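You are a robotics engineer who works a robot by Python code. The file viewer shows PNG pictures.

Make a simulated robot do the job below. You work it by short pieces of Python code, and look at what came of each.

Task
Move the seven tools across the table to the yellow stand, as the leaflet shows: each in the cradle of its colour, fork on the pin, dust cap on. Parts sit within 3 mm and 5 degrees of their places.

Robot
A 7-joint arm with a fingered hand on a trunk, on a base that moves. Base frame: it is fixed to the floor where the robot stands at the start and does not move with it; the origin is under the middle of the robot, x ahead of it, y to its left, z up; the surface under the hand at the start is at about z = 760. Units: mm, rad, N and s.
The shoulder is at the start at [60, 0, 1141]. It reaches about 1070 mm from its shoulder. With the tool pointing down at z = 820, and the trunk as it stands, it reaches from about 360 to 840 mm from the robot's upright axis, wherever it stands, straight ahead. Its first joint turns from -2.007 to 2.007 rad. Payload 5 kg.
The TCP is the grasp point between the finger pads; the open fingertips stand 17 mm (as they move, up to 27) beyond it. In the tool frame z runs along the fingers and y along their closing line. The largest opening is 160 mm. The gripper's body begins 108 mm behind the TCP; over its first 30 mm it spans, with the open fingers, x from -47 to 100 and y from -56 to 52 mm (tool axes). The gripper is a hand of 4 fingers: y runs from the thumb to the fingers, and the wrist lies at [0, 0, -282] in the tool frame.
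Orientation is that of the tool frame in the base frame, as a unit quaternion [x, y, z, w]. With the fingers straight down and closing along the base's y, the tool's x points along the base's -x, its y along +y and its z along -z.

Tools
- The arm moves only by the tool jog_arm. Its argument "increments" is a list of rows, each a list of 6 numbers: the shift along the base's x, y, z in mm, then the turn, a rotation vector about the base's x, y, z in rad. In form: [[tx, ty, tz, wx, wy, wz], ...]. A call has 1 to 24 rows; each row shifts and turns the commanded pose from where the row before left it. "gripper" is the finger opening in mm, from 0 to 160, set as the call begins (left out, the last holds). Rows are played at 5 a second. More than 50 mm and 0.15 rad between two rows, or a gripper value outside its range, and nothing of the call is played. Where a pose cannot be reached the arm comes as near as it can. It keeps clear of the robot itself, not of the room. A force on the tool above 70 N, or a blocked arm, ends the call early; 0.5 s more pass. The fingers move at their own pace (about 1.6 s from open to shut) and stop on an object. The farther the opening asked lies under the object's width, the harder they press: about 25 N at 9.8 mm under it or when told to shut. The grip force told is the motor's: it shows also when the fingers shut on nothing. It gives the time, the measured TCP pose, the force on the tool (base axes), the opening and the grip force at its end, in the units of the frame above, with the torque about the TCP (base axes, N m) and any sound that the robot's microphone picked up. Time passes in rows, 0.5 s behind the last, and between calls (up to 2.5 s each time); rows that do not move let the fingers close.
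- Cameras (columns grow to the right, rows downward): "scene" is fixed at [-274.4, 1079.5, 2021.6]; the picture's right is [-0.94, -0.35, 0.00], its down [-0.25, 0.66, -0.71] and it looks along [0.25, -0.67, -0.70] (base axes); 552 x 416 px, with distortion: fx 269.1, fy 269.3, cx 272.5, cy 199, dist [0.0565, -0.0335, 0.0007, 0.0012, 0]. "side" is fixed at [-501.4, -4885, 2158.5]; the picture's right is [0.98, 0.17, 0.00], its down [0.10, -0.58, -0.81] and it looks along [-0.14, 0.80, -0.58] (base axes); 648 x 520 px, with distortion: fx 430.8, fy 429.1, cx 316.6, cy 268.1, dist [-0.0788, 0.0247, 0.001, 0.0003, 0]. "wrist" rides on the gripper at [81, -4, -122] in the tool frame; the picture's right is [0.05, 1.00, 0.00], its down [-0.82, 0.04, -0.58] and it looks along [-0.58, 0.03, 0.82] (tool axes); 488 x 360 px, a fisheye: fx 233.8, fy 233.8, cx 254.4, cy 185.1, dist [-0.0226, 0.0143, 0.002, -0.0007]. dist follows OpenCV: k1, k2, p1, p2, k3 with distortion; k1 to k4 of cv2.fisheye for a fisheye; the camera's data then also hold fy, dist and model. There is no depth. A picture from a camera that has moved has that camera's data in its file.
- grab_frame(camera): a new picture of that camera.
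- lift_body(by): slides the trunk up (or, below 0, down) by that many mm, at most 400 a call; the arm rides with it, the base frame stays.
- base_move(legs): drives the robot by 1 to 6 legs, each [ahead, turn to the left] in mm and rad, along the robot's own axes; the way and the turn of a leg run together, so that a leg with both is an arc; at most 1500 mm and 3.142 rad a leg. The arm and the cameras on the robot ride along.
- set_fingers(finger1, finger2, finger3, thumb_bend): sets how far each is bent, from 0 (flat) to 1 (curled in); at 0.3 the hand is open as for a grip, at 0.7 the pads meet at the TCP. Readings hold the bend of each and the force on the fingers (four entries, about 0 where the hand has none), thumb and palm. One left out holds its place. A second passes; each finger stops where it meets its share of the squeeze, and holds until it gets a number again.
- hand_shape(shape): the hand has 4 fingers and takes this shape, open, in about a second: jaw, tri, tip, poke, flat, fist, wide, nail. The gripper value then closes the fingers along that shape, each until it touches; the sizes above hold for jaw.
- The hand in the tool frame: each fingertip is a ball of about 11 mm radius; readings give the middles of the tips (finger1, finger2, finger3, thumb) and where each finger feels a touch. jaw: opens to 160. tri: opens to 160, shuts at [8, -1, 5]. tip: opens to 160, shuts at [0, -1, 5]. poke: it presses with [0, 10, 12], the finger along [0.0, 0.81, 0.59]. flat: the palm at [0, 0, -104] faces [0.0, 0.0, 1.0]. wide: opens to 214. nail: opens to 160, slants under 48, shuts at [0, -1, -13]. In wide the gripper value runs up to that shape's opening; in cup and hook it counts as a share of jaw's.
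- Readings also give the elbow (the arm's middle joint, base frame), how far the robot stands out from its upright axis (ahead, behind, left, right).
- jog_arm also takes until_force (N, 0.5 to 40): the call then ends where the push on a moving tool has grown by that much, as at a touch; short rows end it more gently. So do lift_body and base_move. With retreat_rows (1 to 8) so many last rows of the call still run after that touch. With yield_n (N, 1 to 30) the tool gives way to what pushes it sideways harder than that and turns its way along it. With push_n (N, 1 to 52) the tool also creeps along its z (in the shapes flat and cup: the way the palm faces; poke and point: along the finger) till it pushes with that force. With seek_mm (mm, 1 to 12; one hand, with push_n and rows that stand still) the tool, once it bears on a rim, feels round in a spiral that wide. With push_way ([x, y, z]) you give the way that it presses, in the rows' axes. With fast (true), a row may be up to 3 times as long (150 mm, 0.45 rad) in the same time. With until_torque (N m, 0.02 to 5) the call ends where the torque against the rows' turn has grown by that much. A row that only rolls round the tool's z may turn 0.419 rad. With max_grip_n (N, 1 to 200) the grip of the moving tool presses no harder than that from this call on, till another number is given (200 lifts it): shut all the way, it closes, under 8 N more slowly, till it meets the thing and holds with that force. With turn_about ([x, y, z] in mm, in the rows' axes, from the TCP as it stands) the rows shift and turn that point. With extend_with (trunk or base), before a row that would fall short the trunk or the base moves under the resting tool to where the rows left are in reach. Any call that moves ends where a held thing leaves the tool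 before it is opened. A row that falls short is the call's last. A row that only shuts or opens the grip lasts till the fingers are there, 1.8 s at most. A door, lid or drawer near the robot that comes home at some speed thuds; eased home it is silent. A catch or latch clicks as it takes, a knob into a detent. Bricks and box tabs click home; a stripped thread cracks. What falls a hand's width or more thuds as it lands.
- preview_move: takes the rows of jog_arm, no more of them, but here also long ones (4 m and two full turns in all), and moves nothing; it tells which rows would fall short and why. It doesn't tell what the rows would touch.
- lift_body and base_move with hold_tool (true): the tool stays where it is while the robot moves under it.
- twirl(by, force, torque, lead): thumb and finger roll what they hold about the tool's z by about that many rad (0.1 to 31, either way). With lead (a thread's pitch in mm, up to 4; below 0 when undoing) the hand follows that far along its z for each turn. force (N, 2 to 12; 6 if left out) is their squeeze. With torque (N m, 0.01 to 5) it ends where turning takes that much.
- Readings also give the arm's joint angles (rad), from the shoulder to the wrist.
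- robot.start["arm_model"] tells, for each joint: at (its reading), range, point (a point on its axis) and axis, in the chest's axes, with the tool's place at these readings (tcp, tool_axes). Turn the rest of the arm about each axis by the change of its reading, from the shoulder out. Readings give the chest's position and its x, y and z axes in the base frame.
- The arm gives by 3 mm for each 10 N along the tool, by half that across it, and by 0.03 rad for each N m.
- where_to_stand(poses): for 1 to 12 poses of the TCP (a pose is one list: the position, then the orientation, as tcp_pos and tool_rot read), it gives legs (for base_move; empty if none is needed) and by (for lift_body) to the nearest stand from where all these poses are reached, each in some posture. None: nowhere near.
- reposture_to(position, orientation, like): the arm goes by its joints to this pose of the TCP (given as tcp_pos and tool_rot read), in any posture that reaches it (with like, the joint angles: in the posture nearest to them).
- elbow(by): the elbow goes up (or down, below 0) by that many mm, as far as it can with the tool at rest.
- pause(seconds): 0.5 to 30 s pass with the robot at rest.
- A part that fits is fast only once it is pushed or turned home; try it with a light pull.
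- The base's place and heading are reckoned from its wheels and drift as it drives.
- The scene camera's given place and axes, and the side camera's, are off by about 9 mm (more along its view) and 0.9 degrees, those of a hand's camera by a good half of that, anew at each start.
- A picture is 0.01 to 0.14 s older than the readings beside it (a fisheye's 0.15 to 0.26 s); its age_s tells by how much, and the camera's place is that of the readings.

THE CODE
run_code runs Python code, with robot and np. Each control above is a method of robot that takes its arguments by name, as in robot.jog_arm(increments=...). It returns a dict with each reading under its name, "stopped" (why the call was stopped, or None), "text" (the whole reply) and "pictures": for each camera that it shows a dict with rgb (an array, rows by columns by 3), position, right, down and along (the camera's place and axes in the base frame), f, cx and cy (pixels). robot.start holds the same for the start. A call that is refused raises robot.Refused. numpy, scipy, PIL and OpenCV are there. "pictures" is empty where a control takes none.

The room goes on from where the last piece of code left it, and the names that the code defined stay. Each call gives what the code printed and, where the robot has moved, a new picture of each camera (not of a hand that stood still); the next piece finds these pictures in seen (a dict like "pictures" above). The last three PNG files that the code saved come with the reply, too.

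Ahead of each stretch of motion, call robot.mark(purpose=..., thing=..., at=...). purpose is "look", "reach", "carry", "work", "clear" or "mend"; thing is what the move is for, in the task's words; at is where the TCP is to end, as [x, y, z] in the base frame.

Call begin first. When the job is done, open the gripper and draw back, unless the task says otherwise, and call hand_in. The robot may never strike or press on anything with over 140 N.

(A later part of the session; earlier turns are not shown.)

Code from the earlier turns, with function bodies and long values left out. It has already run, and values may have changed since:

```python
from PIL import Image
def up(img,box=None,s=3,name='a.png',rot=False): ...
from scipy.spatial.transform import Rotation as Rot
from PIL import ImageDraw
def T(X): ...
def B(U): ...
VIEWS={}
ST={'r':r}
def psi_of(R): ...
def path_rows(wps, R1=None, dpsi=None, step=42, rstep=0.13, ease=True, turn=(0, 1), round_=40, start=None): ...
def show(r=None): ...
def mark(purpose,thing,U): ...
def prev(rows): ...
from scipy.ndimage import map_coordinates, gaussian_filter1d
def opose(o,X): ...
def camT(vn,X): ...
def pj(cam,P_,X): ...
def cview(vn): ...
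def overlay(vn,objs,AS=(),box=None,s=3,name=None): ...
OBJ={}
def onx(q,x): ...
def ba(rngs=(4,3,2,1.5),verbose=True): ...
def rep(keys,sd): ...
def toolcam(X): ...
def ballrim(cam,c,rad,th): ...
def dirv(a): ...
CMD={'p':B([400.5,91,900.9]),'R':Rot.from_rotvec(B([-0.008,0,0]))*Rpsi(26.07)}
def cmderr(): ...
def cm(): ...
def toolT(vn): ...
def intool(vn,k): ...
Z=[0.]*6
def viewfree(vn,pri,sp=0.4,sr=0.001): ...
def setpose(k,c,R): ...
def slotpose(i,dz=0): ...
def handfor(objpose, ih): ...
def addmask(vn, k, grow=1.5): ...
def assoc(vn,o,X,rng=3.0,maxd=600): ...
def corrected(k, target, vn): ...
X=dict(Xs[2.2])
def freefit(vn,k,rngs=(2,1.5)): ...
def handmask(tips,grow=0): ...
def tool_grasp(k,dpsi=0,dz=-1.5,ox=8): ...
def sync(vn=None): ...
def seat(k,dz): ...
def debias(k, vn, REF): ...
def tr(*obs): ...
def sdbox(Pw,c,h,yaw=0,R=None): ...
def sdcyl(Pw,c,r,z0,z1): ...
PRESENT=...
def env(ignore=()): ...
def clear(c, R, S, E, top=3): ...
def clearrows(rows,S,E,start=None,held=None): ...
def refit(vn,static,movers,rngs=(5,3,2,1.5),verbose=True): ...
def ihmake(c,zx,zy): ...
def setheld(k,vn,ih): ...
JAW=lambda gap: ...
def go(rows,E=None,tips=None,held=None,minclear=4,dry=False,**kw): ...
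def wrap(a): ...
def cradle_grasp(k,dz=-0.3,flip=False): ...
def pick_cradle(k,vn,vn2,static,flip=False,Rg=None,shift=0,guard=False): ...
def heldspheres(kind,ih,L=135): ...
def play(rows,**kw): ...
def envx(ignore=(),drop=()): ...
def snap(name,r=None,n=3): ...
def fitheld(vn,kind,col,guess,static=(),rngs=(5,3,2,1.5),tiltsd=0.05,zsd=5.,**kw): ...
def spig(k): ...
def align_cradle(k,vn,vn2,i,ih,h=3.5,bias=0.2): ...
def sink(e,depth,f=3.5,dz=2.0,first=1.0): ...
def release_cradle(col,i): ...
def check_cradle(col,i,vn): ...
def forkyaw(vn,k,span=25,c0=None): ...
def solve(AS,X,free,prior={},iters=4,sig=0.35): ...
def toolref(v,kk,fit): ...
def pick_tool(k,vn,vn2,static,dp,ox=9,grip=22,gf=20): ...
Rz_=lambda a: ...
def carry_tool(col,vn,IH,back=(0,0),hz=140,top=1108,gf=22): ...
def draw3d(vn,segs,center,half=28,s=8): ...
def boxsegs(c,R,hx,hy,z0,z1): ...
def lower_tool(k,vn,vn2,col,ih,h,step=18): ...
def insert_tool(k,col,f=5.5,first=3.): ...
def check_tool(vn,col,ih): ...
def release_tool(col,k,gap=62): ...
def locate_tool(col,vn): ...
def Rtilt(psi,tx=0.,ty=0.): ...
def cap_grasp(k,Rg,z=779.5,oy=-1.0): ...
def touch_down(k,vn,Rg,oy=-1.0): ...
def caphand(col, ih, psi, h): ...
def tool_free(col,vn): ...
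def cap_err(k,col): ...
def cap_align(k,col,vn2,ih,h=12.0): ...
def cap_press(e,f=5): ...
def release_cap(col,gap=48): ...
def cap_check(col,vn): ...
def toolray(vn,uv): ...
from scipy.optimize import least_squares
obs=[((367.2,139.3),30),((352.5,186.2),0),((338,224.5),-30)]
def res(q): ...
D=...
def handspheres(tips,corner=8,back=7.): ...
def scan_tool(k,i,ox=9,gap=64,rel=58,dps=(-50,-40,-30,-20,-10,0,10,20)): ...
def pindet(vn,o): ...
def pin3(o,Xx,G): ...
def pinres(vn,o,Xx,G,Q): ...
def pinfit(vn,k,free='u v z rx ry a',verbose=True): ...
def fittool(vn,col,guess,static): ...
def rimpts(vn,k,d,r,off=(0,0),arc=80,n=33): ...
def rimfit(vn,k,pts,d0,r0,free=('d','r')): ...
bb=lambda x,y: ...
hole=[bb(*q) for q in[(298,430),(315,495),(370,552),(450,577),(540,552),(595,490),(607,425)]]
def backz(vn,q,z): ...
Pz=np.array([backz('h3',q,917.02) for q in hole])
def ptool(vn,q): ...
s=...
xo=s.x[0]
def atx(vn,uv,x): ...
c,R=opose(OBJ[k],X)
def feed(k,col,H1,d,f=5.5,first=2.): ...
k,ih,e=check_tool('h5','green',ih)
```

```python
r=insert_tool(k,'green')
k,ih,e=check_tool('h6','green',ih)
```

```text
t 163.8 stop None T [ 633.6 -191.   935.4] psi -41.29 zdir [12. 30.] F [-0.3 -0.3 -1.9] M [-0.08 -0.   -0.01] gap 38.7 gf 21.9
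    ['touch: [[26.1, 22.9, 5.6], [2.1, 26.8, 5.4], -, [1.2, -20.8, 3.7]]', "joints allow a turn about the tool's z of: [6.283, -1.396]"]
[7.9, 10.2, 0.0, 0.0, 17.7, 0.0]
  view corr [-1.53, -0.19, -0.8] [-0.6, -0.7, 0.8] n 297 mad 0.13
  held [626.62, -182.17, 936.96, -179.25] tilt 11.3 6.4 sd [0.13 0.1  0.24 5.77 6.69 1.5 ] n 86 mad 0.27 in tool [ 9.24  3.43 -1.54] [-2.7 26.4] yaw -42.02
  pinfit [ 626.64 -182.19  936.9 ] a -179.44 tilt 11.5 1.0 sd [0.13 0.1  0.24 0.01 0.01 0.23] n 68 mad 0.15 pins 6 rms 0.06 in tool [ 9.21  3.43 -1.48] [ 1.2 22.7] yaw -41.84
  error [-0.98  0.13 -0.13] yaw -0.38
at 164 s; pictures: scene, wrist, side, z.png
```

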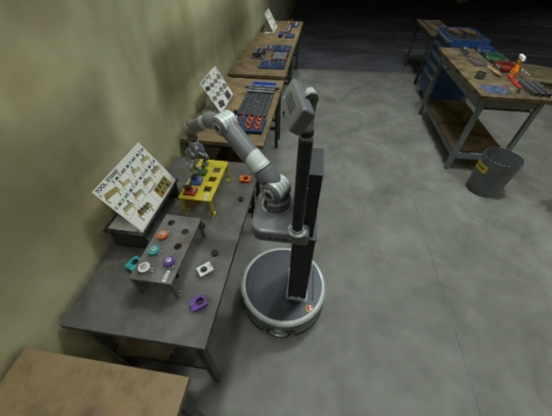

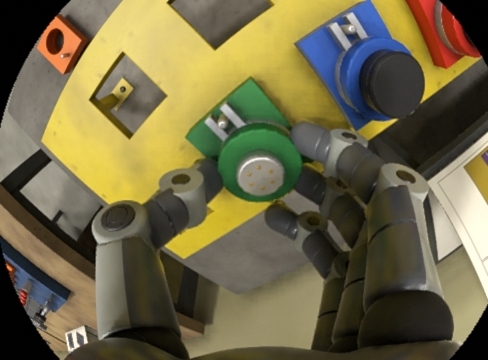

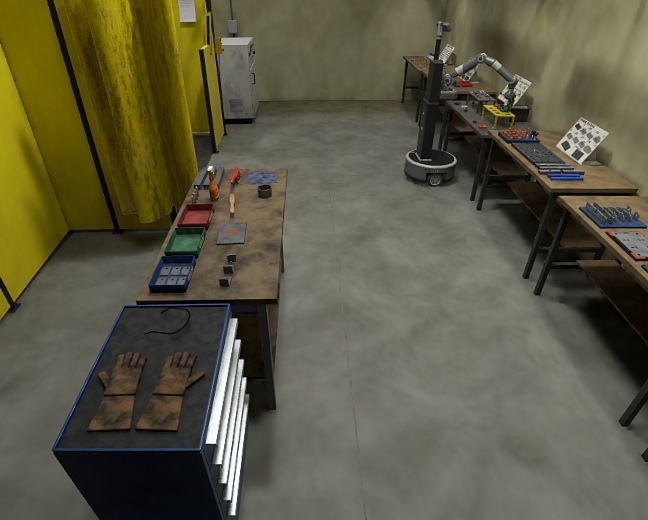

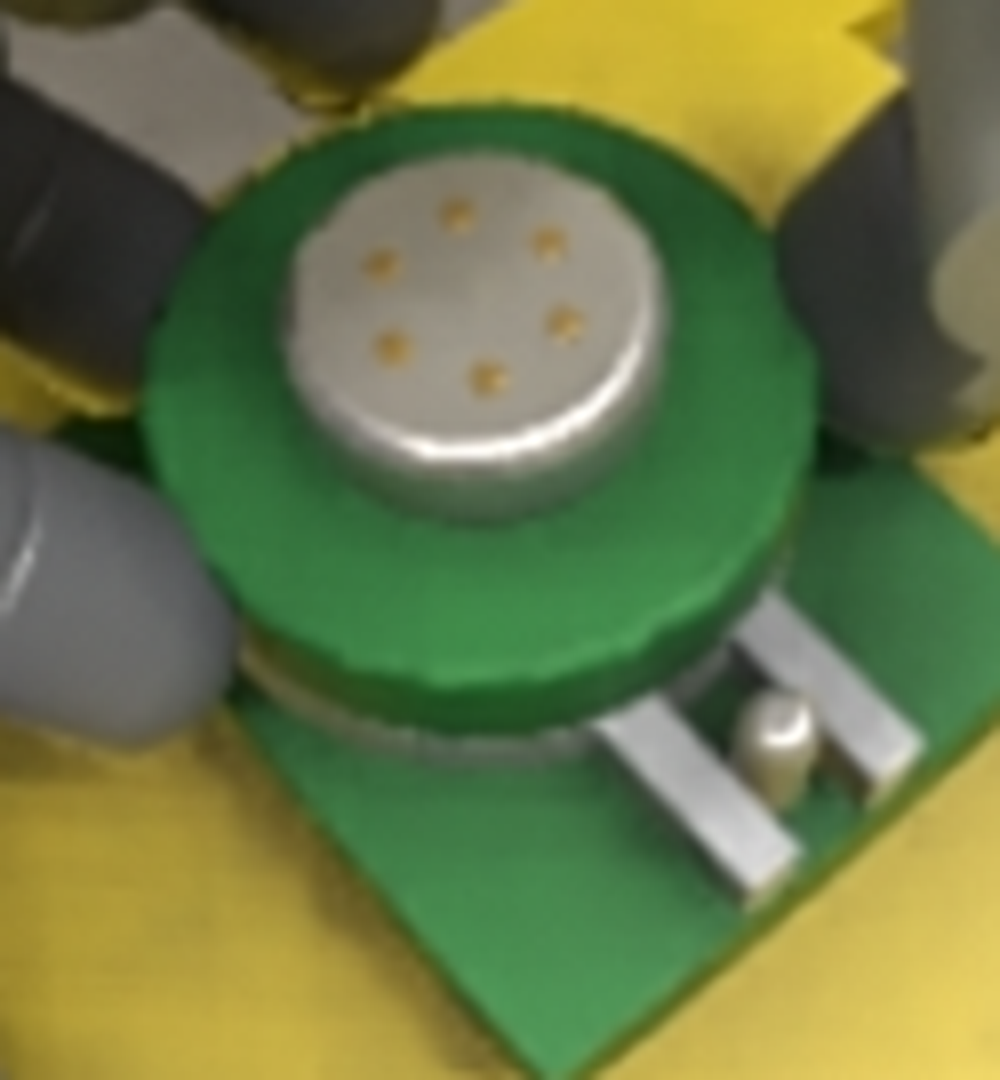

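```python
release_tool('green',k,gap=62)
def tool_pin(col,vn):
    k='st_'+col; snap(vn); refit(vn,['stand'],[],verbose=False); o=OBJ[k]; o.pop('z',None); X.setdefault(k+'.z',X['zt'])
    ih,AS=pinfit(vn,k,'u v z a'); print('  seated tool',opose(o,X)[0]-seat('s_'+col,20)[0],'yaw %.2f'%wrap(X[k+'.a']-X['s_'+col+'.a'])); return ih
tool_pin('green','h7')
print(opose(OBJ['p6'],X)[0])
E=env(['p6'])
for psi in range(-240,-100,15):
    Rg=Rtilt(psi,-0.02); g=cap_grasp('p6',Rg)
    print(psi,clear(g,Rg,handspheres(JAW(54)),E,2), min(clear(g+[0,0,h],Rg,handspheres(JAW(54)),E,1) for h in range(0,200,10)))
```

```text
t 165.0 stop None T [ 633.7 -190.7  935.3] psi -41.40 zdir [12. 30.] F [ 1.2 -0.1  0.8] M [0.02 0.06 0.  ] gap 61.1 gf 0.1
    ['mean force: [-0.05, 0.04, -0.48]', "joints allow a turn about the tool's z of: [6.283, -1.396]"]
None
  pinfit [ 626.8  -181.53  936.8 ] a -179.59 tilt 0 0 sd [0.09 0.07 0.17 0.1 ] n 101 mad 0.20 pins 6 rms 0.08 in tool [ 9.27  3.51 -1.59] [10.4 31.1] yaw -41.68
  seated tool [-0.82  0.79 -0.23] yaw -0.52
[ 753.22 -171.49  775.08]
-240 [(8.7, 'rim', 'body'), (9.1, 'stand', 'body')] [(-5.3, 'stand', 'f3')]
-225 [(4.3, 'rim', 'body'), (7.7, 'stand', 'body')] [(-2.0, 'stand', 'f3')]
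-210 [(4.3, 'rim', 'body'), (10.4, 'stand', 'body')] [(4.3, 'rim', 'body')]
-195 [(11.4, 'rim', 'body'), (16.2, 'box', 'thumb')] [(-0.8, 'rim', 'thumb')]
-180 [(13.8, 'box', 'thumb'), (17.2, 'rim', 'thumb')] [(-3.3, 'rim', 'thumb')]
-165 [(9.4, 'rim', 'body'), (16.3, 'stand', 'body')] [(-0.8, 'rim', 'thumb')]
-150 [(4.6, 'rim', 'body'), (7.9, 'stand', 'body')] [(4.6, 'rim', 'body')]
-135 [(-11.0, 'rim', 'cam'), (3.7, 'stand', 'body')] [(-11.0, 'rim', 'cam')]
-120 [(-12.3, 'rim', 'cam'), (-4.7, 'box', 'cam')] [(-12.3, 'rim', 'cam')]
-105 [(-12.8, 'rim', 'cam'), (-6.6, 'box', 'cam')] [(-12.8, 'rim', 'cam')]
at 165 s; pictures: scene, wrist, side
```

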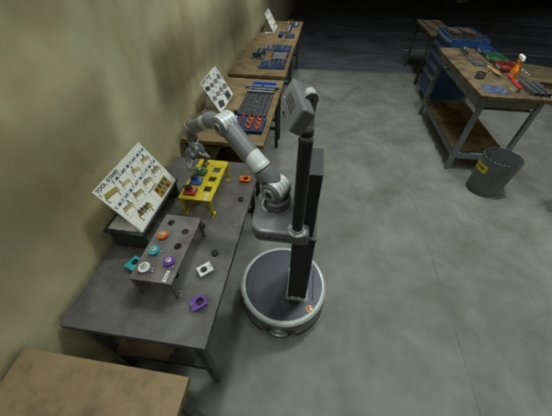

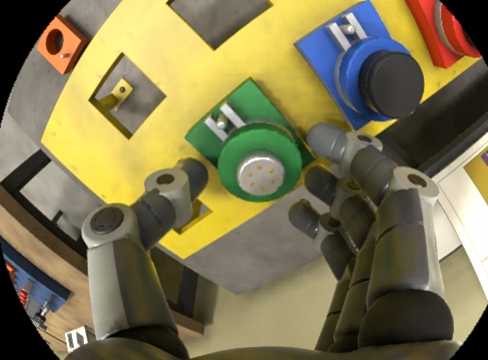

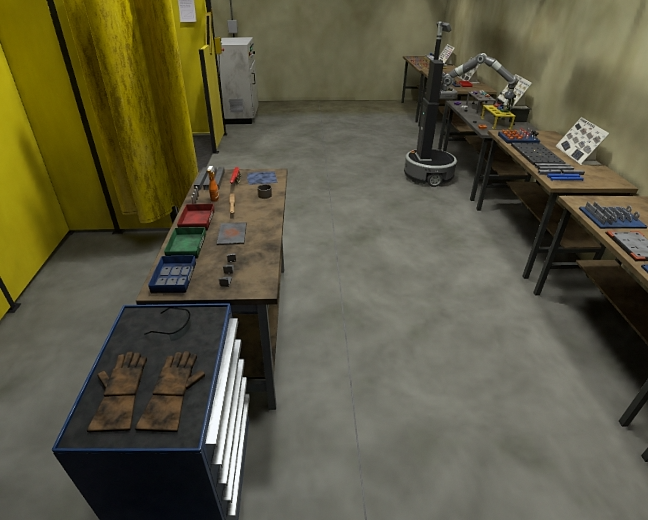

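```python
sync('h7'); g0=T(CMD['p']); Rg=Rtilt(-180,-0.02); g=cap_grasp('p6',Rg); h=g+[0,-4,27]
sh=B(toolT('h7')[1][:,1]*2.5)
up_=[[float(sh[0]),float(sh[1]),6,0,0,0],[0,0,13,0,0,0],[0,0,19,0,0,0]]
st=(CMD['p']+[sh[0],sh[1],38],CMD['R']); g1=T(st[0])
rows=up_+path_rows([[g1[0]+10,g1[1],990],[h[0]+3,h[1]-24,985],[h[0]+3,h[1]-24,850],h],Rg,start=st,dpsi=-180-psi_of(CMD['R']),turn=(0.0,0.58),round_=[15,45,25],step=40,rstep=0.145)+[Z,Z]
print(clearrows(rows[3:],handspheres(JAW(54)),env(),start=st))
go(rows,dry=True); print(np.round(rows,2))
print(prev([list(map(float,np.r_[B(g)-CMD['p'],(Rg*CMD['R'].inv()).as_rotvec()]))]))
```

```text
(11.0, 'rim', 'thumb', 21)
plan 27 rows; every row is in reach ; clear (99,)
[[  1.24   2.17   6.     0.     0.     0.  ]
 [  0.     0.    13.     0.     0.     0.  ]
 [  0.     0.    19.     0.     0.     0.  ]
 [  2.48   0.5    4.29   0.     0.    -0.07]
 [  6.4    1.08   7.47   0.     0.    -0.14]
 [  8.93   1.12   4.05   0.     0.    -0.14]
 [  9.87   0.99   0.4    0.     0.    -0.14]
 [  9.9    0.94  -0.44   0.     0.    -0.14]
 [  9.9    0.94  -0.44   0.     0.    -0.14]
 [  9.9    0.94  -0.44  -0.     0.    -0.14]
 [  9.9    0.94  -0.44  -0.     0.    -0.14]
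 [  9.9    0.94  -0.44  -0.     0.    -0.14]
 [  9.86   0.94  -0.97  -0.     0.    -0.14]
 [  9.59   0.91  -2.44  -0.     0.    -0.14]
 [  8.92   0.85  -4.26  -0.     0.    -0.14]
 [  7.44   0.71  -6.52  -0.     0.    -0.14]
 [  5.28   0.5   -8.37  -0.     0.    -0.14]
 [  3.23   0.31  -9.39  -0.     0.    -0.14]
 [  1.27   0.12  -9.86  -0.     0.    -0.14]
 [  0.25   0.02  -9.95  -0.     0.    -0.14]
 [  0.     0.   -14.03  -0.     0.    -0.12]
 [  0.     0.   -38.69   0.     0.     0.  ]
 [ -1.58   4.68 -38.16   0.     0.     0.  ]
 [ -4.04  12.   -26.05   0.     0.     0.  ]
 [ -2.1    6.24 -11.83   0.     0.     0.  ]
 [  0.     0.     0.     0.     0.     0.  ]
 [  0.     0.     0.     0.     0.     0.  ]]
every row is in reach
fingertips at the last pose, as now bent (base frame): [[812.0, -54.0, 773.0], [783.0, -62.0, 773.0], [753.0, -65.0, 774.0], [766.0, 22.0, 774.0]]
at 165 s; pictures: scene, wrist, side
```

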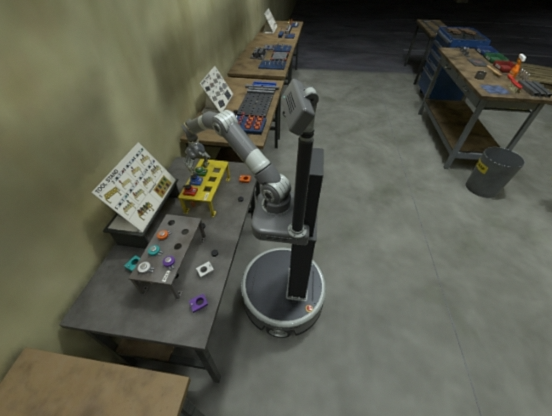

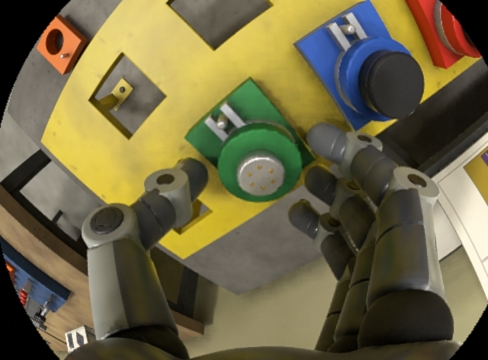

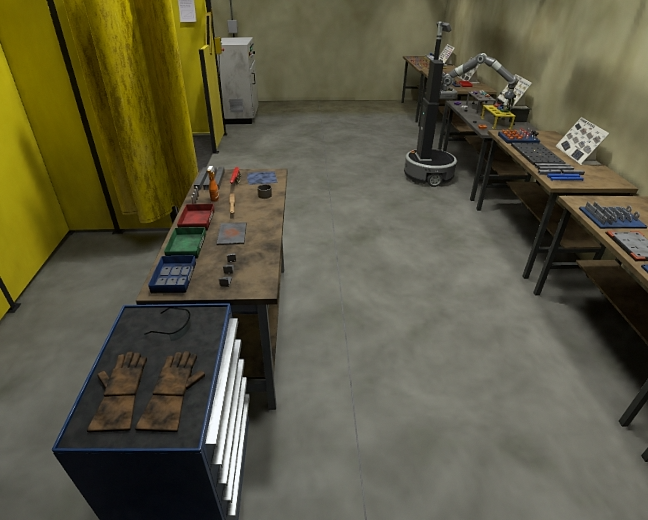

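```python
rows=up_+path_rows([[g1[0]+10,g1[1],990],[h[0]+3,h[1]-26,985],[h[0]+3,h[1]-26,915]],Rg,start=st,dpsi=-180-psi_of(CMD['R']),turn=(0.0,0.8),round_=[15,45],step=40,rstep=0.145)+[Z,Z]
print(len(rows),clearrows(rows[3:],handspheres(JAW(62)),env(),start=st))
mark('reach','dust cap',g)
r=go(rows[:24] if len(rows)==25 else rows)
snap('i1'); AS=refit('i1',['stand'],['p6'])
```

```text
25 (24.7, 'st_green', 'thumb', 0)
plan 24 rows; every row is in reach ; clear (99,)
t 170.1 stop None T [ 758.1 -202.3  915.7] psi -179.80 zdir [ -4. -18.] F [ 0.1 -0.1  0.4] M [-0.03 -0.03  0.01] gap 62.0 gf 0.2
    ["joints allow a turn about the tool's z of: [2.793, -3.665]"]
   meas-cmd [1.87 0.09 0.7 ] [2.3 3.8 3.6]
  view corr [-0.44, -0.16, -1.28] [-2.1, 1.2, 1.7] n 282 mad 0.19
   p6 [753.95, -170.65, 0.0] moved [0.72 0.84] n 18 in tool [ -2.21 -34.49 138.09]
at 170 s; pictures: scene, wrist, side
```

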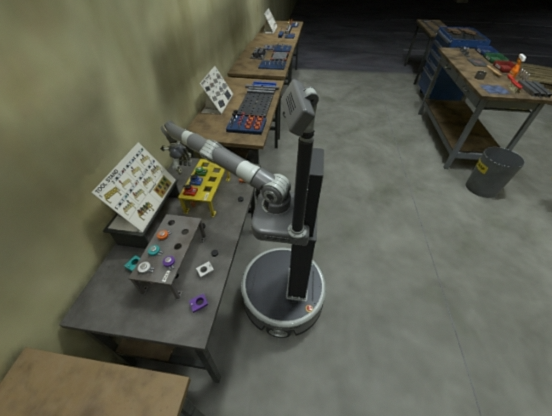

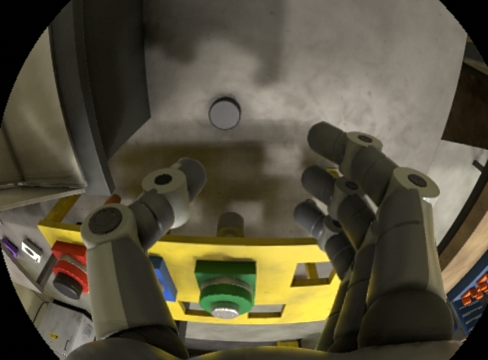

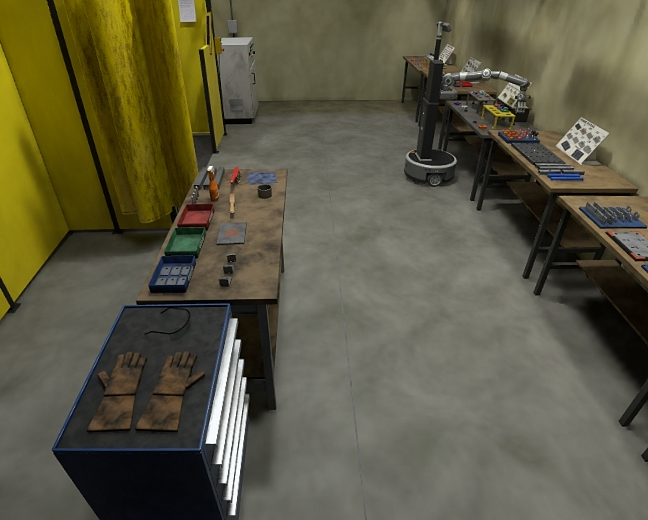

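```python
def drawfull(vn,segs,s=2,name='a.png',gam=0.6,rot=False):
    p=VIEWS[vn]; cam=camT(vn,X); a=255*(p['rgb']/255.)**gam; im=Image.fromarray(a.astype(np.uint8)).resize((int(a.shape[1]*s),int(a.shape[0]*s)),Image.BICUBIC); D_=ImageDraw.Draw(im)
    for a_,b_ in segs:
        n=max(3,int(np.linalg.norm(np.array(a_)-b_)/5))
        for u in pj(cam,np.linspace(a_,b_,n),X): D_.ellipse([(u[0]+.5)*s-1,(u[1]+.5)*s-1,(u[0]+.5)*s+1,(u[1]+.5)*s+1],fill=(0,255,255))
    (im.rotate(180) if rot else im).save(name)
RzM=lambda a:Rot.from_euler('z',np.radians(a)).as_matrix()
segs=boxsegs(np.array([851,135.5,903.]),RzM(1),115,229,-8,8)+boxsegs(np.array([851,135.5,830.]),RzM(1),100,212,-70,70)
drawfull('i1',segs,2.5)
print(ST['r']['joint angles'],ST['r']['elbow'],ST['r']['chest position'],ST['r']['trunk travel left (down, up)'])
```

```text
[0.333, 1.267, -0.627, 0.56, 0.072, 1.688, 0.433] [415.0, 99.5, 1224.7] [-17.4, 149.3, 1141.1] [-751.0, 239.0]
at 170 s; pictures: a.png
```

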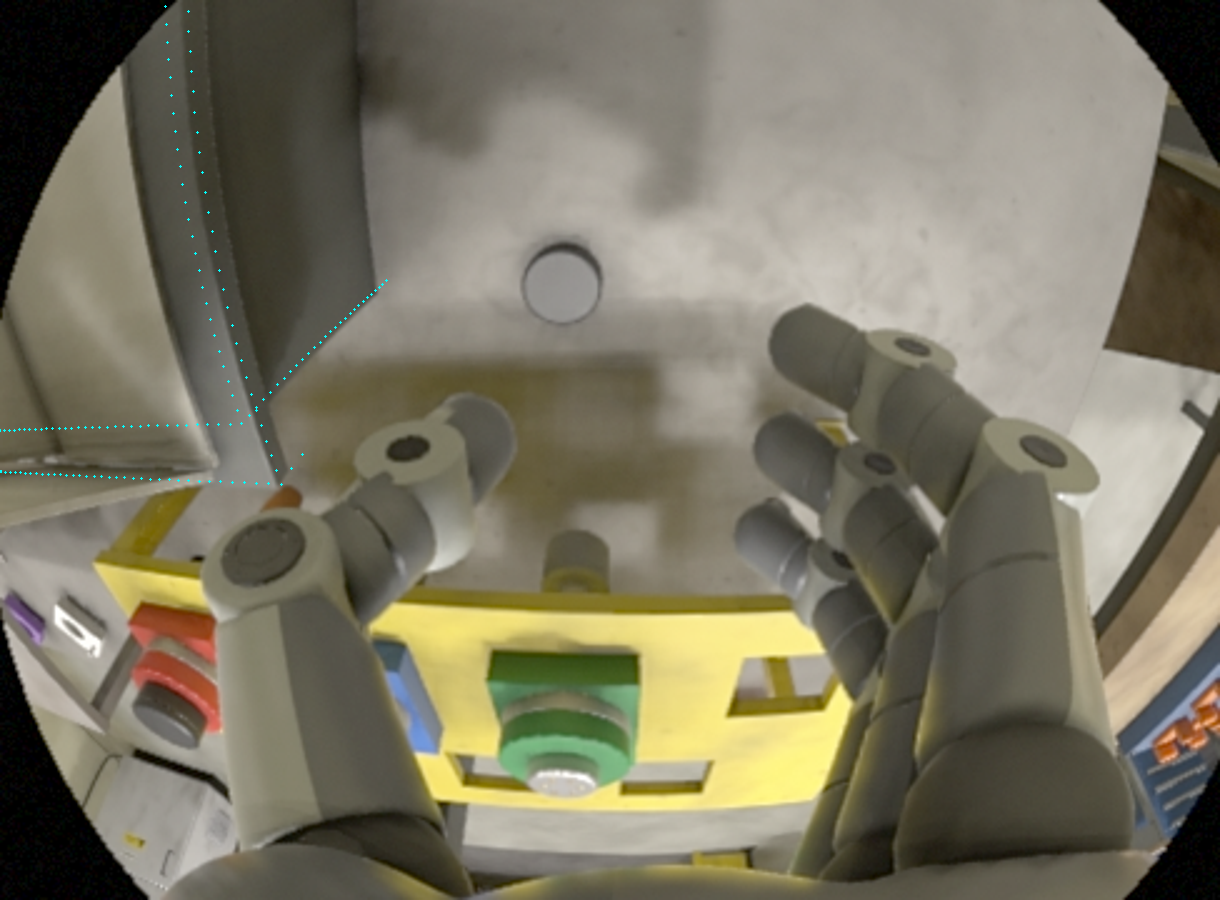

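```python
sync('i1'); g=cap_grasp('p6',Rg); h=g+[0,-2,24]; g0=T(CMD['p'])
rows=path_rows([[h[0]+1,h[1]-24,845],h],Rg,start=cm(),round_=[20],step=24)+[Z,Z]
r=go(rows,env(),JAW(54),gripper=54)
snap('i2'); AS=refit('i2',['stand'],['p6'])
print(ST['r']['joint angles'],ST['r']['chest position'])
```

```text
plan 9 rows; every row is in reach ; clear (9.4, 'rim', 'thumb', 6)
t 172.0 stop None T [ 755.6 -175.   804.1] psi 179.64 zdir [ -0. -22.] F [-0.1  0.1  0.3] M [-0.01 -0.01  0.01] gap 53.8 gf 0.1
    ['mean force: [-0.3, -0.46, -0.6]', "joints allow a turn about the tool's z of: [2.618, -3.84]"]
   meas-cmd [ 1.64 -1.4   0.58] [-2.1  0.2 -6.4]
  view corr [-0.0, -0.0, -0.84] [0.0, -0.3, -0.0] n 40 mad 0.13
   p6 [756.42, -172.03, 0.0] moved [ 2.47 -1.39] n 40 in tool [ 0.55 -3.1  27.03]
[0.248, 1.339, -0.621, 0.747, 0.239, 1.395, 0.527] [-17.1, 149.7, 1143.6]
at 172 s; pictures: scene, wrist, side
```

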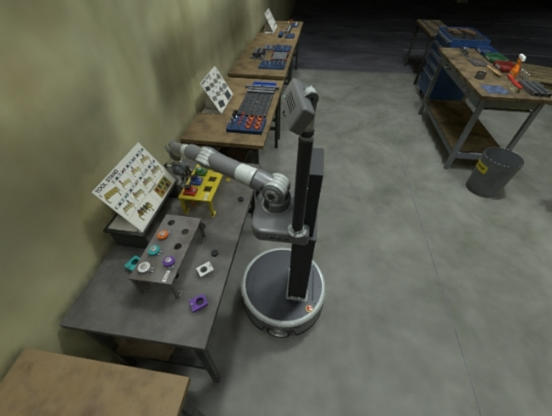

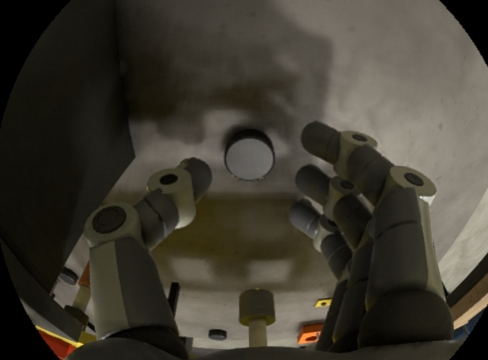

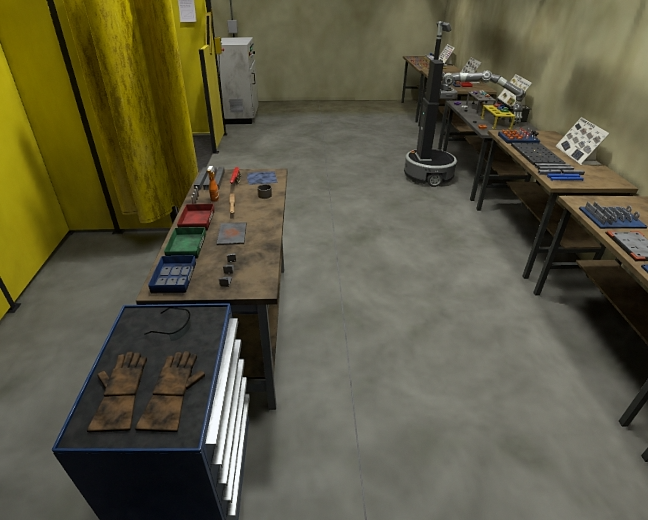

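```python
r=touch_down('p6','i2',Rg)
snap('i3'); AS=refit('i3',[],['p6'])
up(VIEWS['i3']['rgb'],(170,100,340,240),6,'z.png',True)
```

```text
t 174.7 stop stopped in row 10: the force on the tool changed by as much as was asked; the commanded pose now lies on the row's line, as far along as the tool got T [ 753.9 -174.3  779.1] psi 179.63 zdir [ -2. -20.] F [-0.8 -0.5  0.7] M [ 0.04 -0.01  0.  ] gap 54.3 gf 0.0
    ['touch: [-, -, -, [0.4, -44.1, 18.1]]', "joints allow a turn about the tool's z of: [2.618, -3.84]", "stopped in row 10: the force on the tool changed by as much as was asked; the commanded pose now lies on the row's line, as far along as the tool got"]
[0.1, 0.0, 0.1, 0.0, 0.9, 0.1] [None, None, None, [0.4, -44.1, 18.1]]
  view corr [-0.0, -0.0, -1.03] [-0.1, -0.4, 0.0] n 40 mad 0.31
   p6 [754.76, -171.01, 0.0] moved [-1.66  1.02] n 40 in tool [-0.24 -1.17  2.61]
at 175 s; pictures: scene, wrist, side, z.png
```

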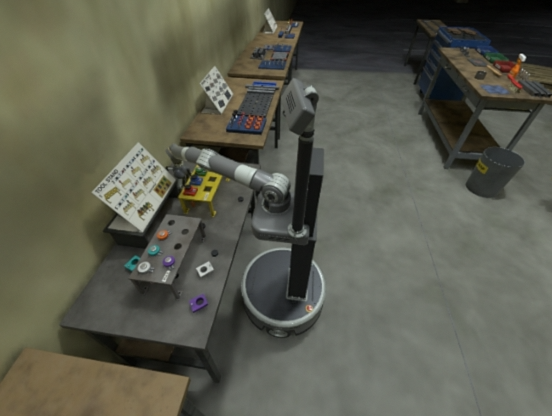

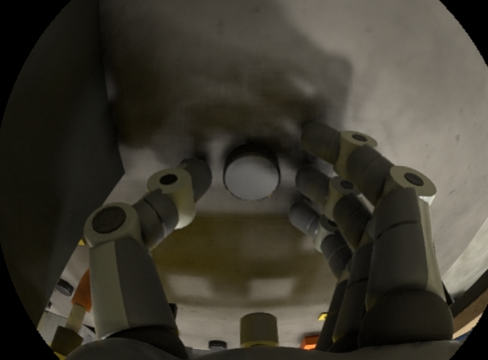

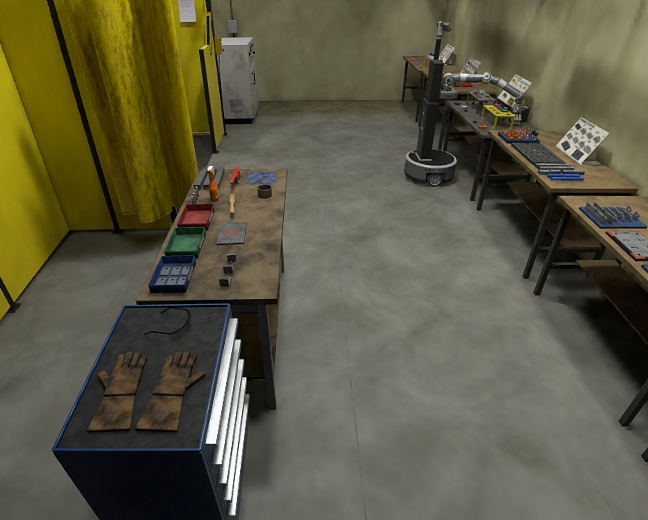

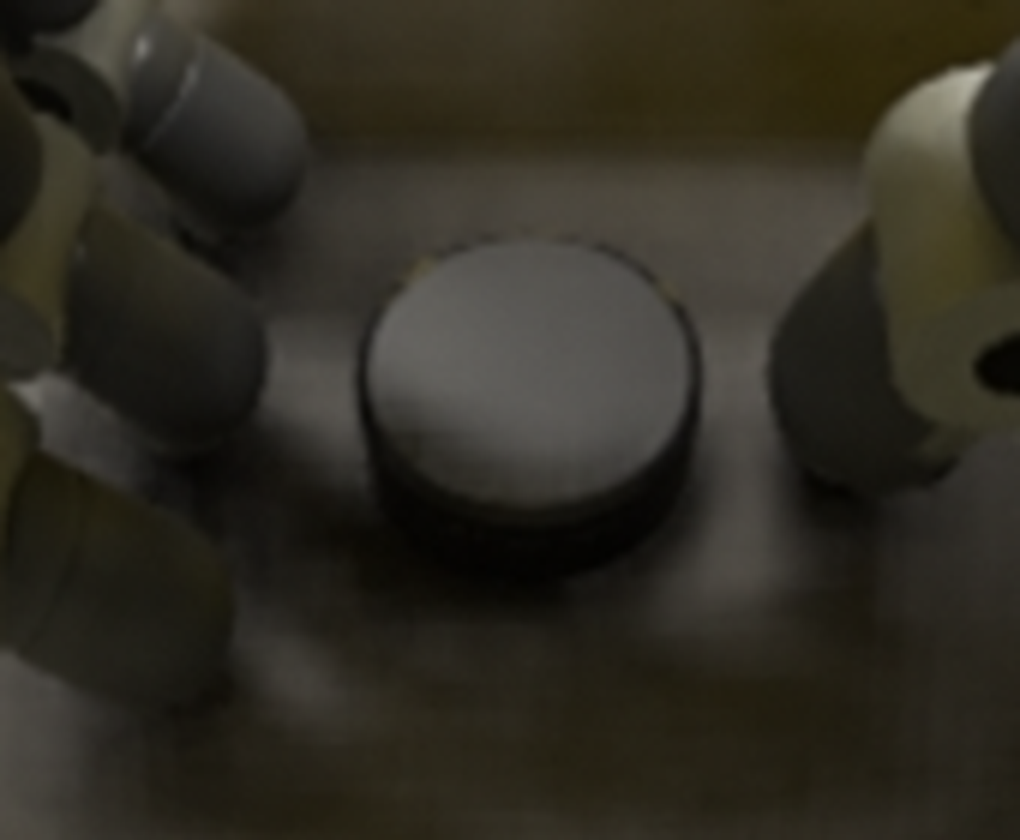

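```python
r=play([Z],gripper=24,max_grip_n=9); show(); print(r['fingertips'],r['finger forces'])
IH=ihmake([-0.45,2.7,2.9],-0.02,0.082)
snap('i4'); k,ih,AS=fitheld('i4','cap','black',IH,[],tiltsd=0.03,zsd=1.0,rngs=(4,3,2,1.5))
up(VIEWS['i4']['rgb'],(170,100,340,240),6,'z.png',True)
```

```text
t 176.0 stop None T [ 754.  -174.2  779. ] psi -179.91 zdir [ -0. -22.] F [-0.   0.3  0.9] M [-0.02  0.01  0.01] gap 30.8 gf 8.4
    ['mean force: [0.09, 0.09, 0.81]', 'touch: [-, [1.2, 21.4, 6.1], -, [-1.6, -16.1, 4.4]]', "joints allow a turn about the tool's z of: [2.618, -3.84]"]
[[30.0, 21.9, 4.7], [-0.3, 29.1, 7.2], [-29.6, 21.8, 5.7], [-0.5, -27.2, 3.0]] [0.1, 5.3, 0.0, 0.0, 5.3, 0.1]
  held [755.17, -177.47, 774.83, 0.11] tilt 43.4 -104.7 sd [ 0.59  0.35  0.9  22.26 13.75] n 28 mad 0.67 in tool [-2.01  4.    4.07] [-104.6   63.7] yaw 0.29
at 176 s; pictures: scene, wrist, side, z.png
```

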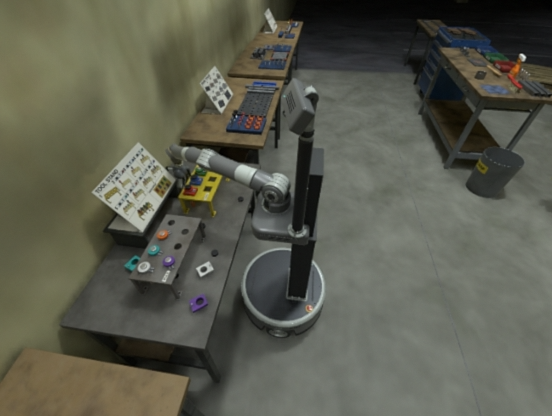

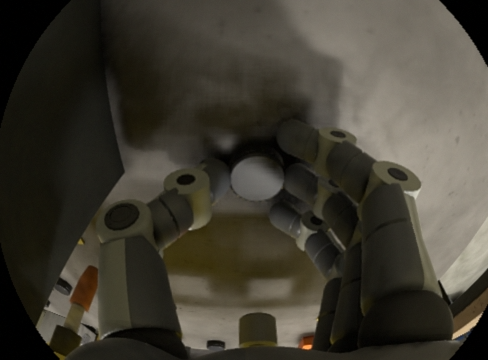

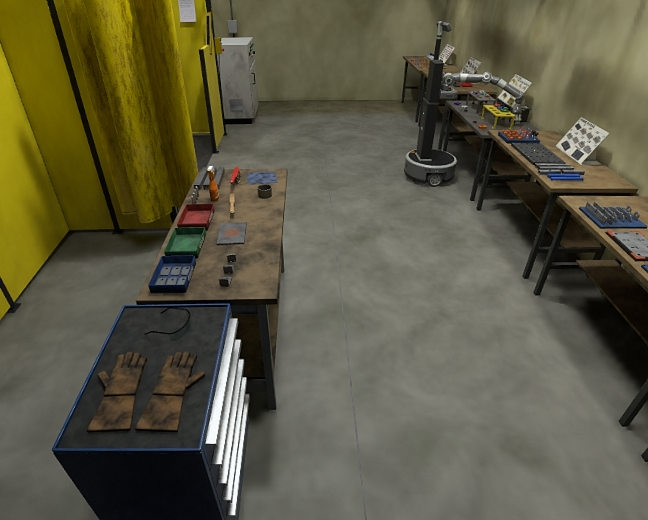

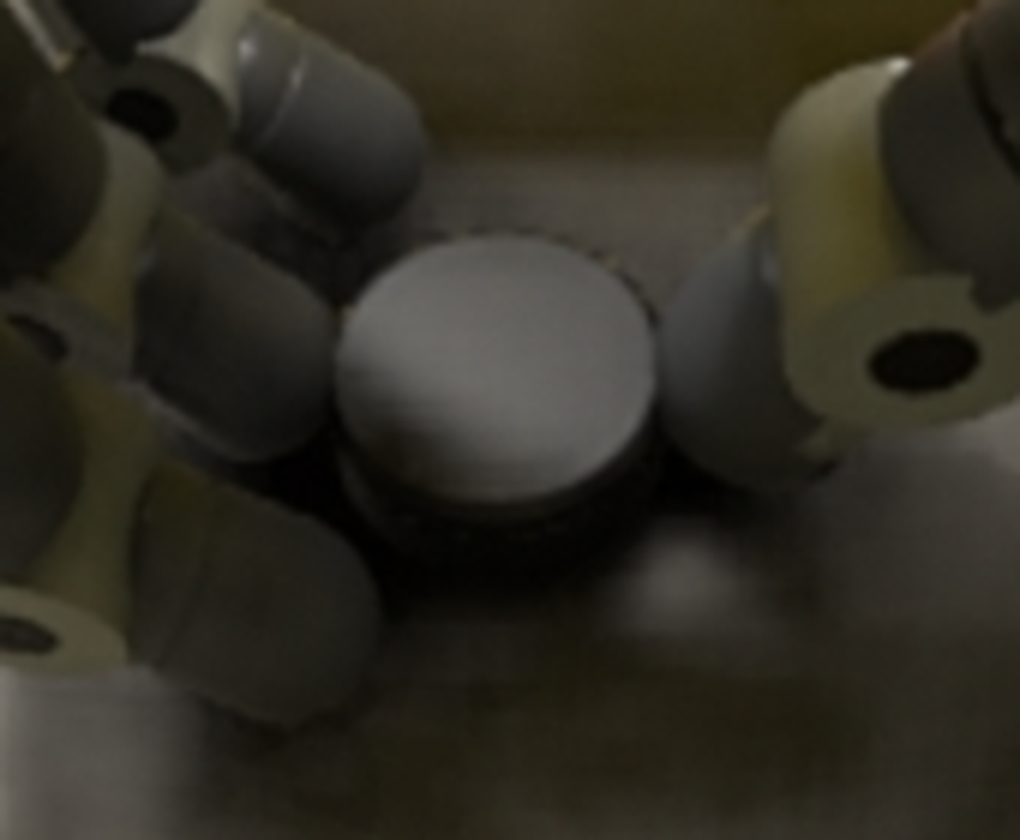

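```python
PRESENT.discard('p6'); sync(); g0=T(CMD['p'])
hp,hR=caphand('green',IH,-180,32); print(hp)
up_=[[0,0,5,0,0,0]]
st=(CMD['p']+[0,0,5],CMD['R'])
rows=up_+path_rows([g0+[0,-16,45],[g0[0],g0[1]-16,992],[hp[0],hp[1],992],hp],hR,start=st,turn=(0.5,0.95),round_=[15,45,14],step=40)+[Z,Z]
mark('carry','dust cap',hp-[0,0,17])
r=go(rows,env(),held=heldspheres('cap',IH)); print(r['fingertips'],r['finger forces'])
snap('i5'); k,ih,AS=fitheld('i5','cap','black',IH,['stand'],tiltsd=0.02,zsd=0.7,rngs=(3,2,1.5,1.5)); print(cap_err(k,'green'))
overlay('i5',[OBJ[k]],AS,box=(200,115,315,225),s=8,name='z.png')
```

```text
[ 627.31 -178.61  971.46]
plan 13 rows; every row is in reach ; clear (9.0, 'st_green', 'held', 10)
t 178.8 stop None T [ 627.4 -176.3  971.3] psi 179.85 zdir [-12. -83.] F [ 0.5 -0.8 -0.2] M [-0.04  0.01  0.  ] gap 29.8 gf 8.9
    ['mean force: [0.19, -0.07, -0.43]', 'touch: [-, [1.4, 21.0, 7.1], -, [-1.0, -17.2, 4.3]]', "joints allow a turn about the tool's z of: [3.84, -4.014]"]
   meas-cmd [ 0.14  2.28 -0.16] [-1.4 -7.6 -1.8]
[[29.9, 21.0, 5.1], [-0.3, 29.1, 7.2], [-30.0, 20.4, 5.1], [-0.3, -26.9, 3.9]] [0.0, 5.6, 0.0, 0.0, 5.5, 0.0]
  view corr [-2.19, -0.06, -0.19] [2.5, -0.7, 1.4] n 215 mad 0.13
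  held [627.55, -179.06, 968.17, -0.13] tilt 5.4 16.1 sd [ 0.24  0.16  0.36 15.17 12.37] n 56 mad 0.28 in tool [-0.2   2.54  3.15] [ 1.3 88.2] yaw -0.01
[ 0.53  2.55 17.37]
at 179 s; pictures: scene, wrist, side, z.png
```

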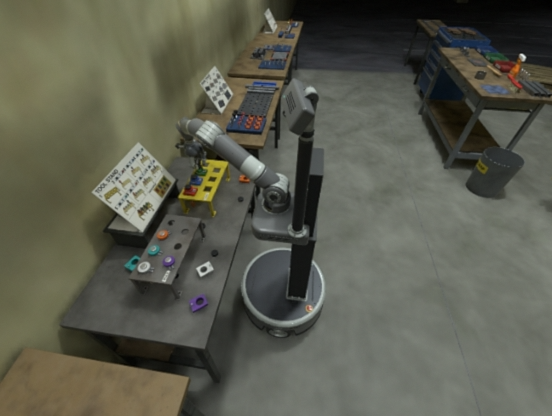

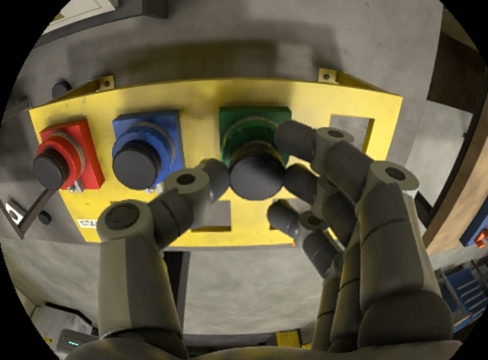

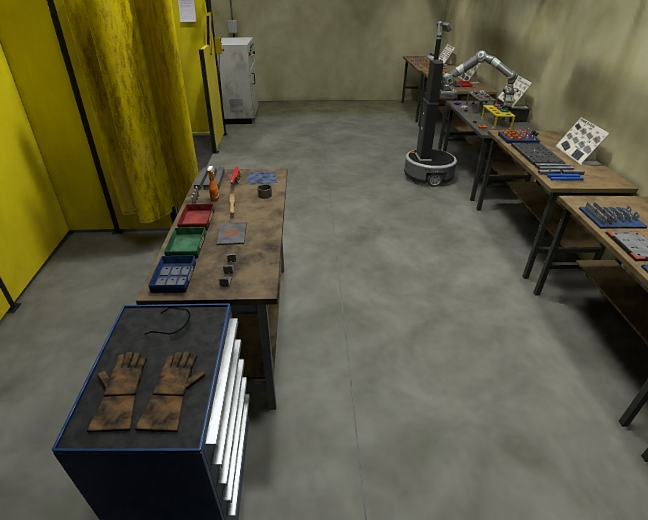

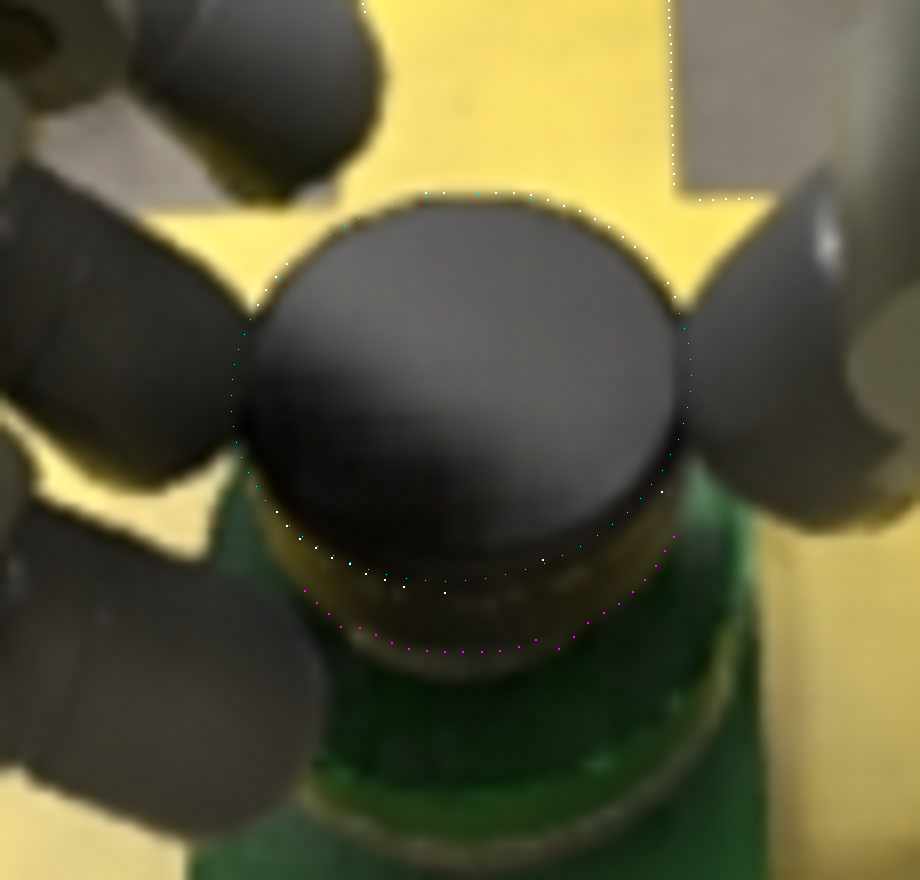

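```python
k,ih,e=cap_align(k,'green','i6',ih)
overlay('i6',[OBJ[k],OBJ['st_green'],OBJ['s_green']],[],box=(200,95,315,225),s=8,name='z.png')
```

```text
t 179.6 stop None T [ 627.1 -181.   967. ] psi 179.72 zdir [-17. -85.] F [-0.7 -1.   0.1] M [-0.01  0.    0.01] gap 29.8 gf 8.8
    ['mean force: [-0.04, -0.49, -0.22]', 'touch: [-, [1.6, 20.9, 6.4], -, [-1.3, -16.9, 4.3]]', "joints allow a turn about the tool's z of: [3.84, -4.014]"]
  view corr [-1.61, -0.1, 0.12] [1.2, 0.2, 0.1] n 215 mad 0.14
  held [626.57, -182.54, 963.66, -0.19] tilt 6.4 25.0 sd [ 0.22  0.15  0.32 14.31 10.81] n 62 mad 0.36 in tool [-0.21  2.54  3.25] [ 8.3 90.7] yaw -0.05
  error [-0.58 -0.92 12.87]
at 180 s; pictures: scene, wrist, side, z.png
```

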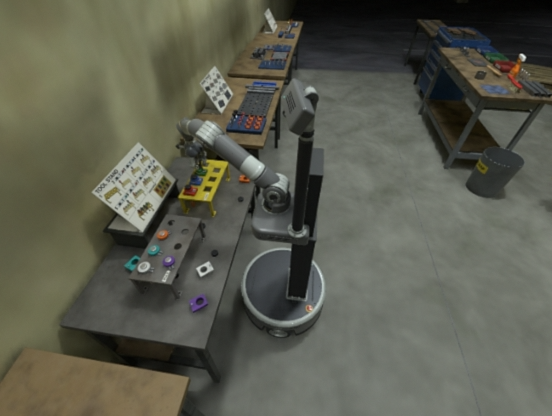

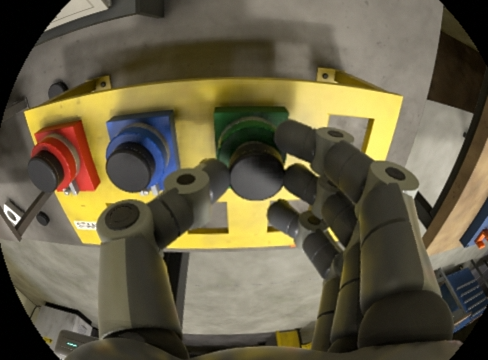

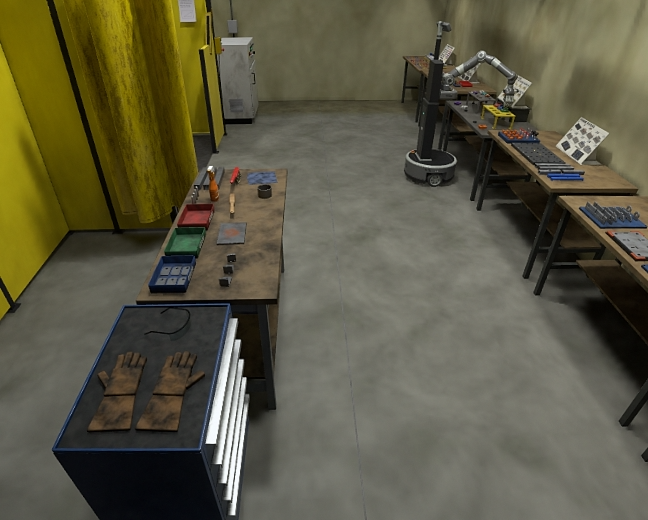

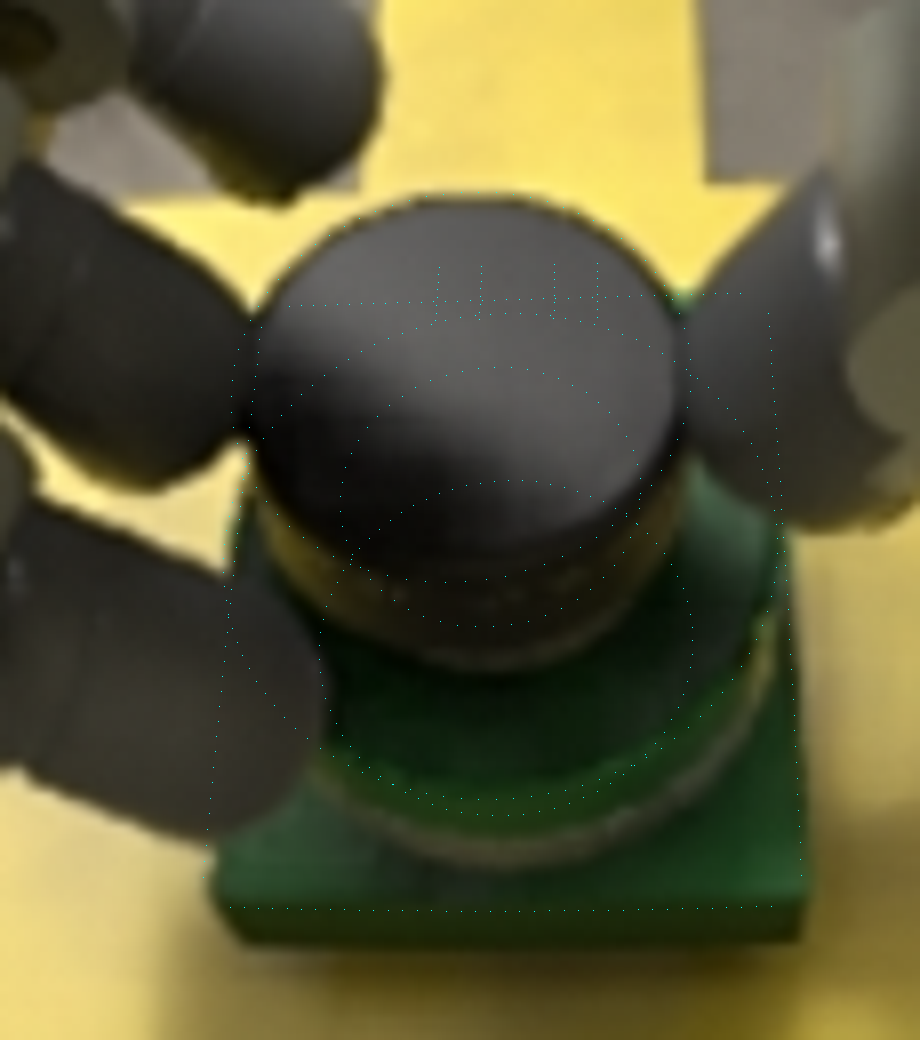

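```python
def arcprofile(vn,c,r,ds,arc=(-35,35),n=29):
    tc,tR=toolT(vn); cam=camT(vn,X); cp=tc+tR@np.array([81,-4,-122.]); a0=np.arctan2(cp[1]-c[1],cp[0]-c[0])
    th=a0+np.radians(np.linspace(*arc,n)); out=[]
    for d in ds:
        P_=c+np.c_[r*np.cos(th),r*np.sin(th),-d*np.ones(n)]; uv=pj(cam,P_,X)
        out.append([map_coordinates(VIEWS[vn]['rgb'][...,j].astype(float),[uv[:,1],uv[:,0]],order=1).mean() for j in range(3)])
    return np.array(out)
import matplotlib; matplotlib.use('Agg'); import matplotlib.pyplot as plt
ds=np.linspace(-8,28,145); c=opose(OBJ['st_green'],X)[0]
fig,ax=plt.subplots(3,1,figsize=(10,9))
for a_,vn,arc in zip(ax,['h7','i5','i6'],[(-40,0),(-25,25),(-25,25)]):
    pr=arcprofile(vn,c,25.72,ds,arc)
    for j,cc in enumerate('rgb'): a_.plot(ds,pr[:,j],cc)
    a_.set_title(vn); a_.grid(); a_.set_xticks(range(-8,29,2))
plt.savefig('a.png')
```

```text
Traceback (most recent call last):
  File "code113", line 8, in <module>
    import matplotlib; matplotlib.use('Agg'); import matplotlib.pyplot as plt
    ^^^^^^^^^^^^^^^^^
ModuleNotFoundError: No module named 'matplotlib'
at 180 s; pictures: none, as the robot has not moved
```

```python
def plotlines(panels,name='a.png',W=1000,H=260):
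    im=Image.new('RGB',(W,H*len(panels)),'white'); D_=ImageDraw.Draw(im)
    for i,(ttl,xs,ys) in enumerate(panels):
        ys=np.atleast_2d(ys.T).T; lo,hi=ys.min(),ys.max(); fx=lambda x:20+(x-xs[0])/(xs[-1]-xs[0])*(W-40); fy=lambda y:i*H+H-25-(y-lo)/(hi-lo+1e-9)*(H-45)
        for t in np.arange(np.ceil(xs[0]/2)*2,xs[-1],2): D_.line([fx(t),i*H+15,fx(t),i*H+H-20],fill=(220,220,220)); D_.text((fx(t)-4,i*H+H-18),'%g'%t,fill='black')
        for j in range(ys.shape[1]): D_.line([(fx(x),fy(y)) for x,y in zip(xs,ys[:,j])],fill=['red','green','blue'][j%3],width=2)
        D_.text((22,i*H+2),ttl+' %.0f..%.0f'%(lo,hi),fill='black')
    im.save(name)
ds=np.linspace(-8,28,145); c=opose(OBJ['st_green'],X)[0]
plotlines([(vn,ds,arcprofile(vn,c,25.72,ds,arc)) for vn,arc in zip(['h7','i5','i6'],[(-30,0),(-20,20),(-20,20)])])
```

```text
at 180 s; pictures: a.png
```

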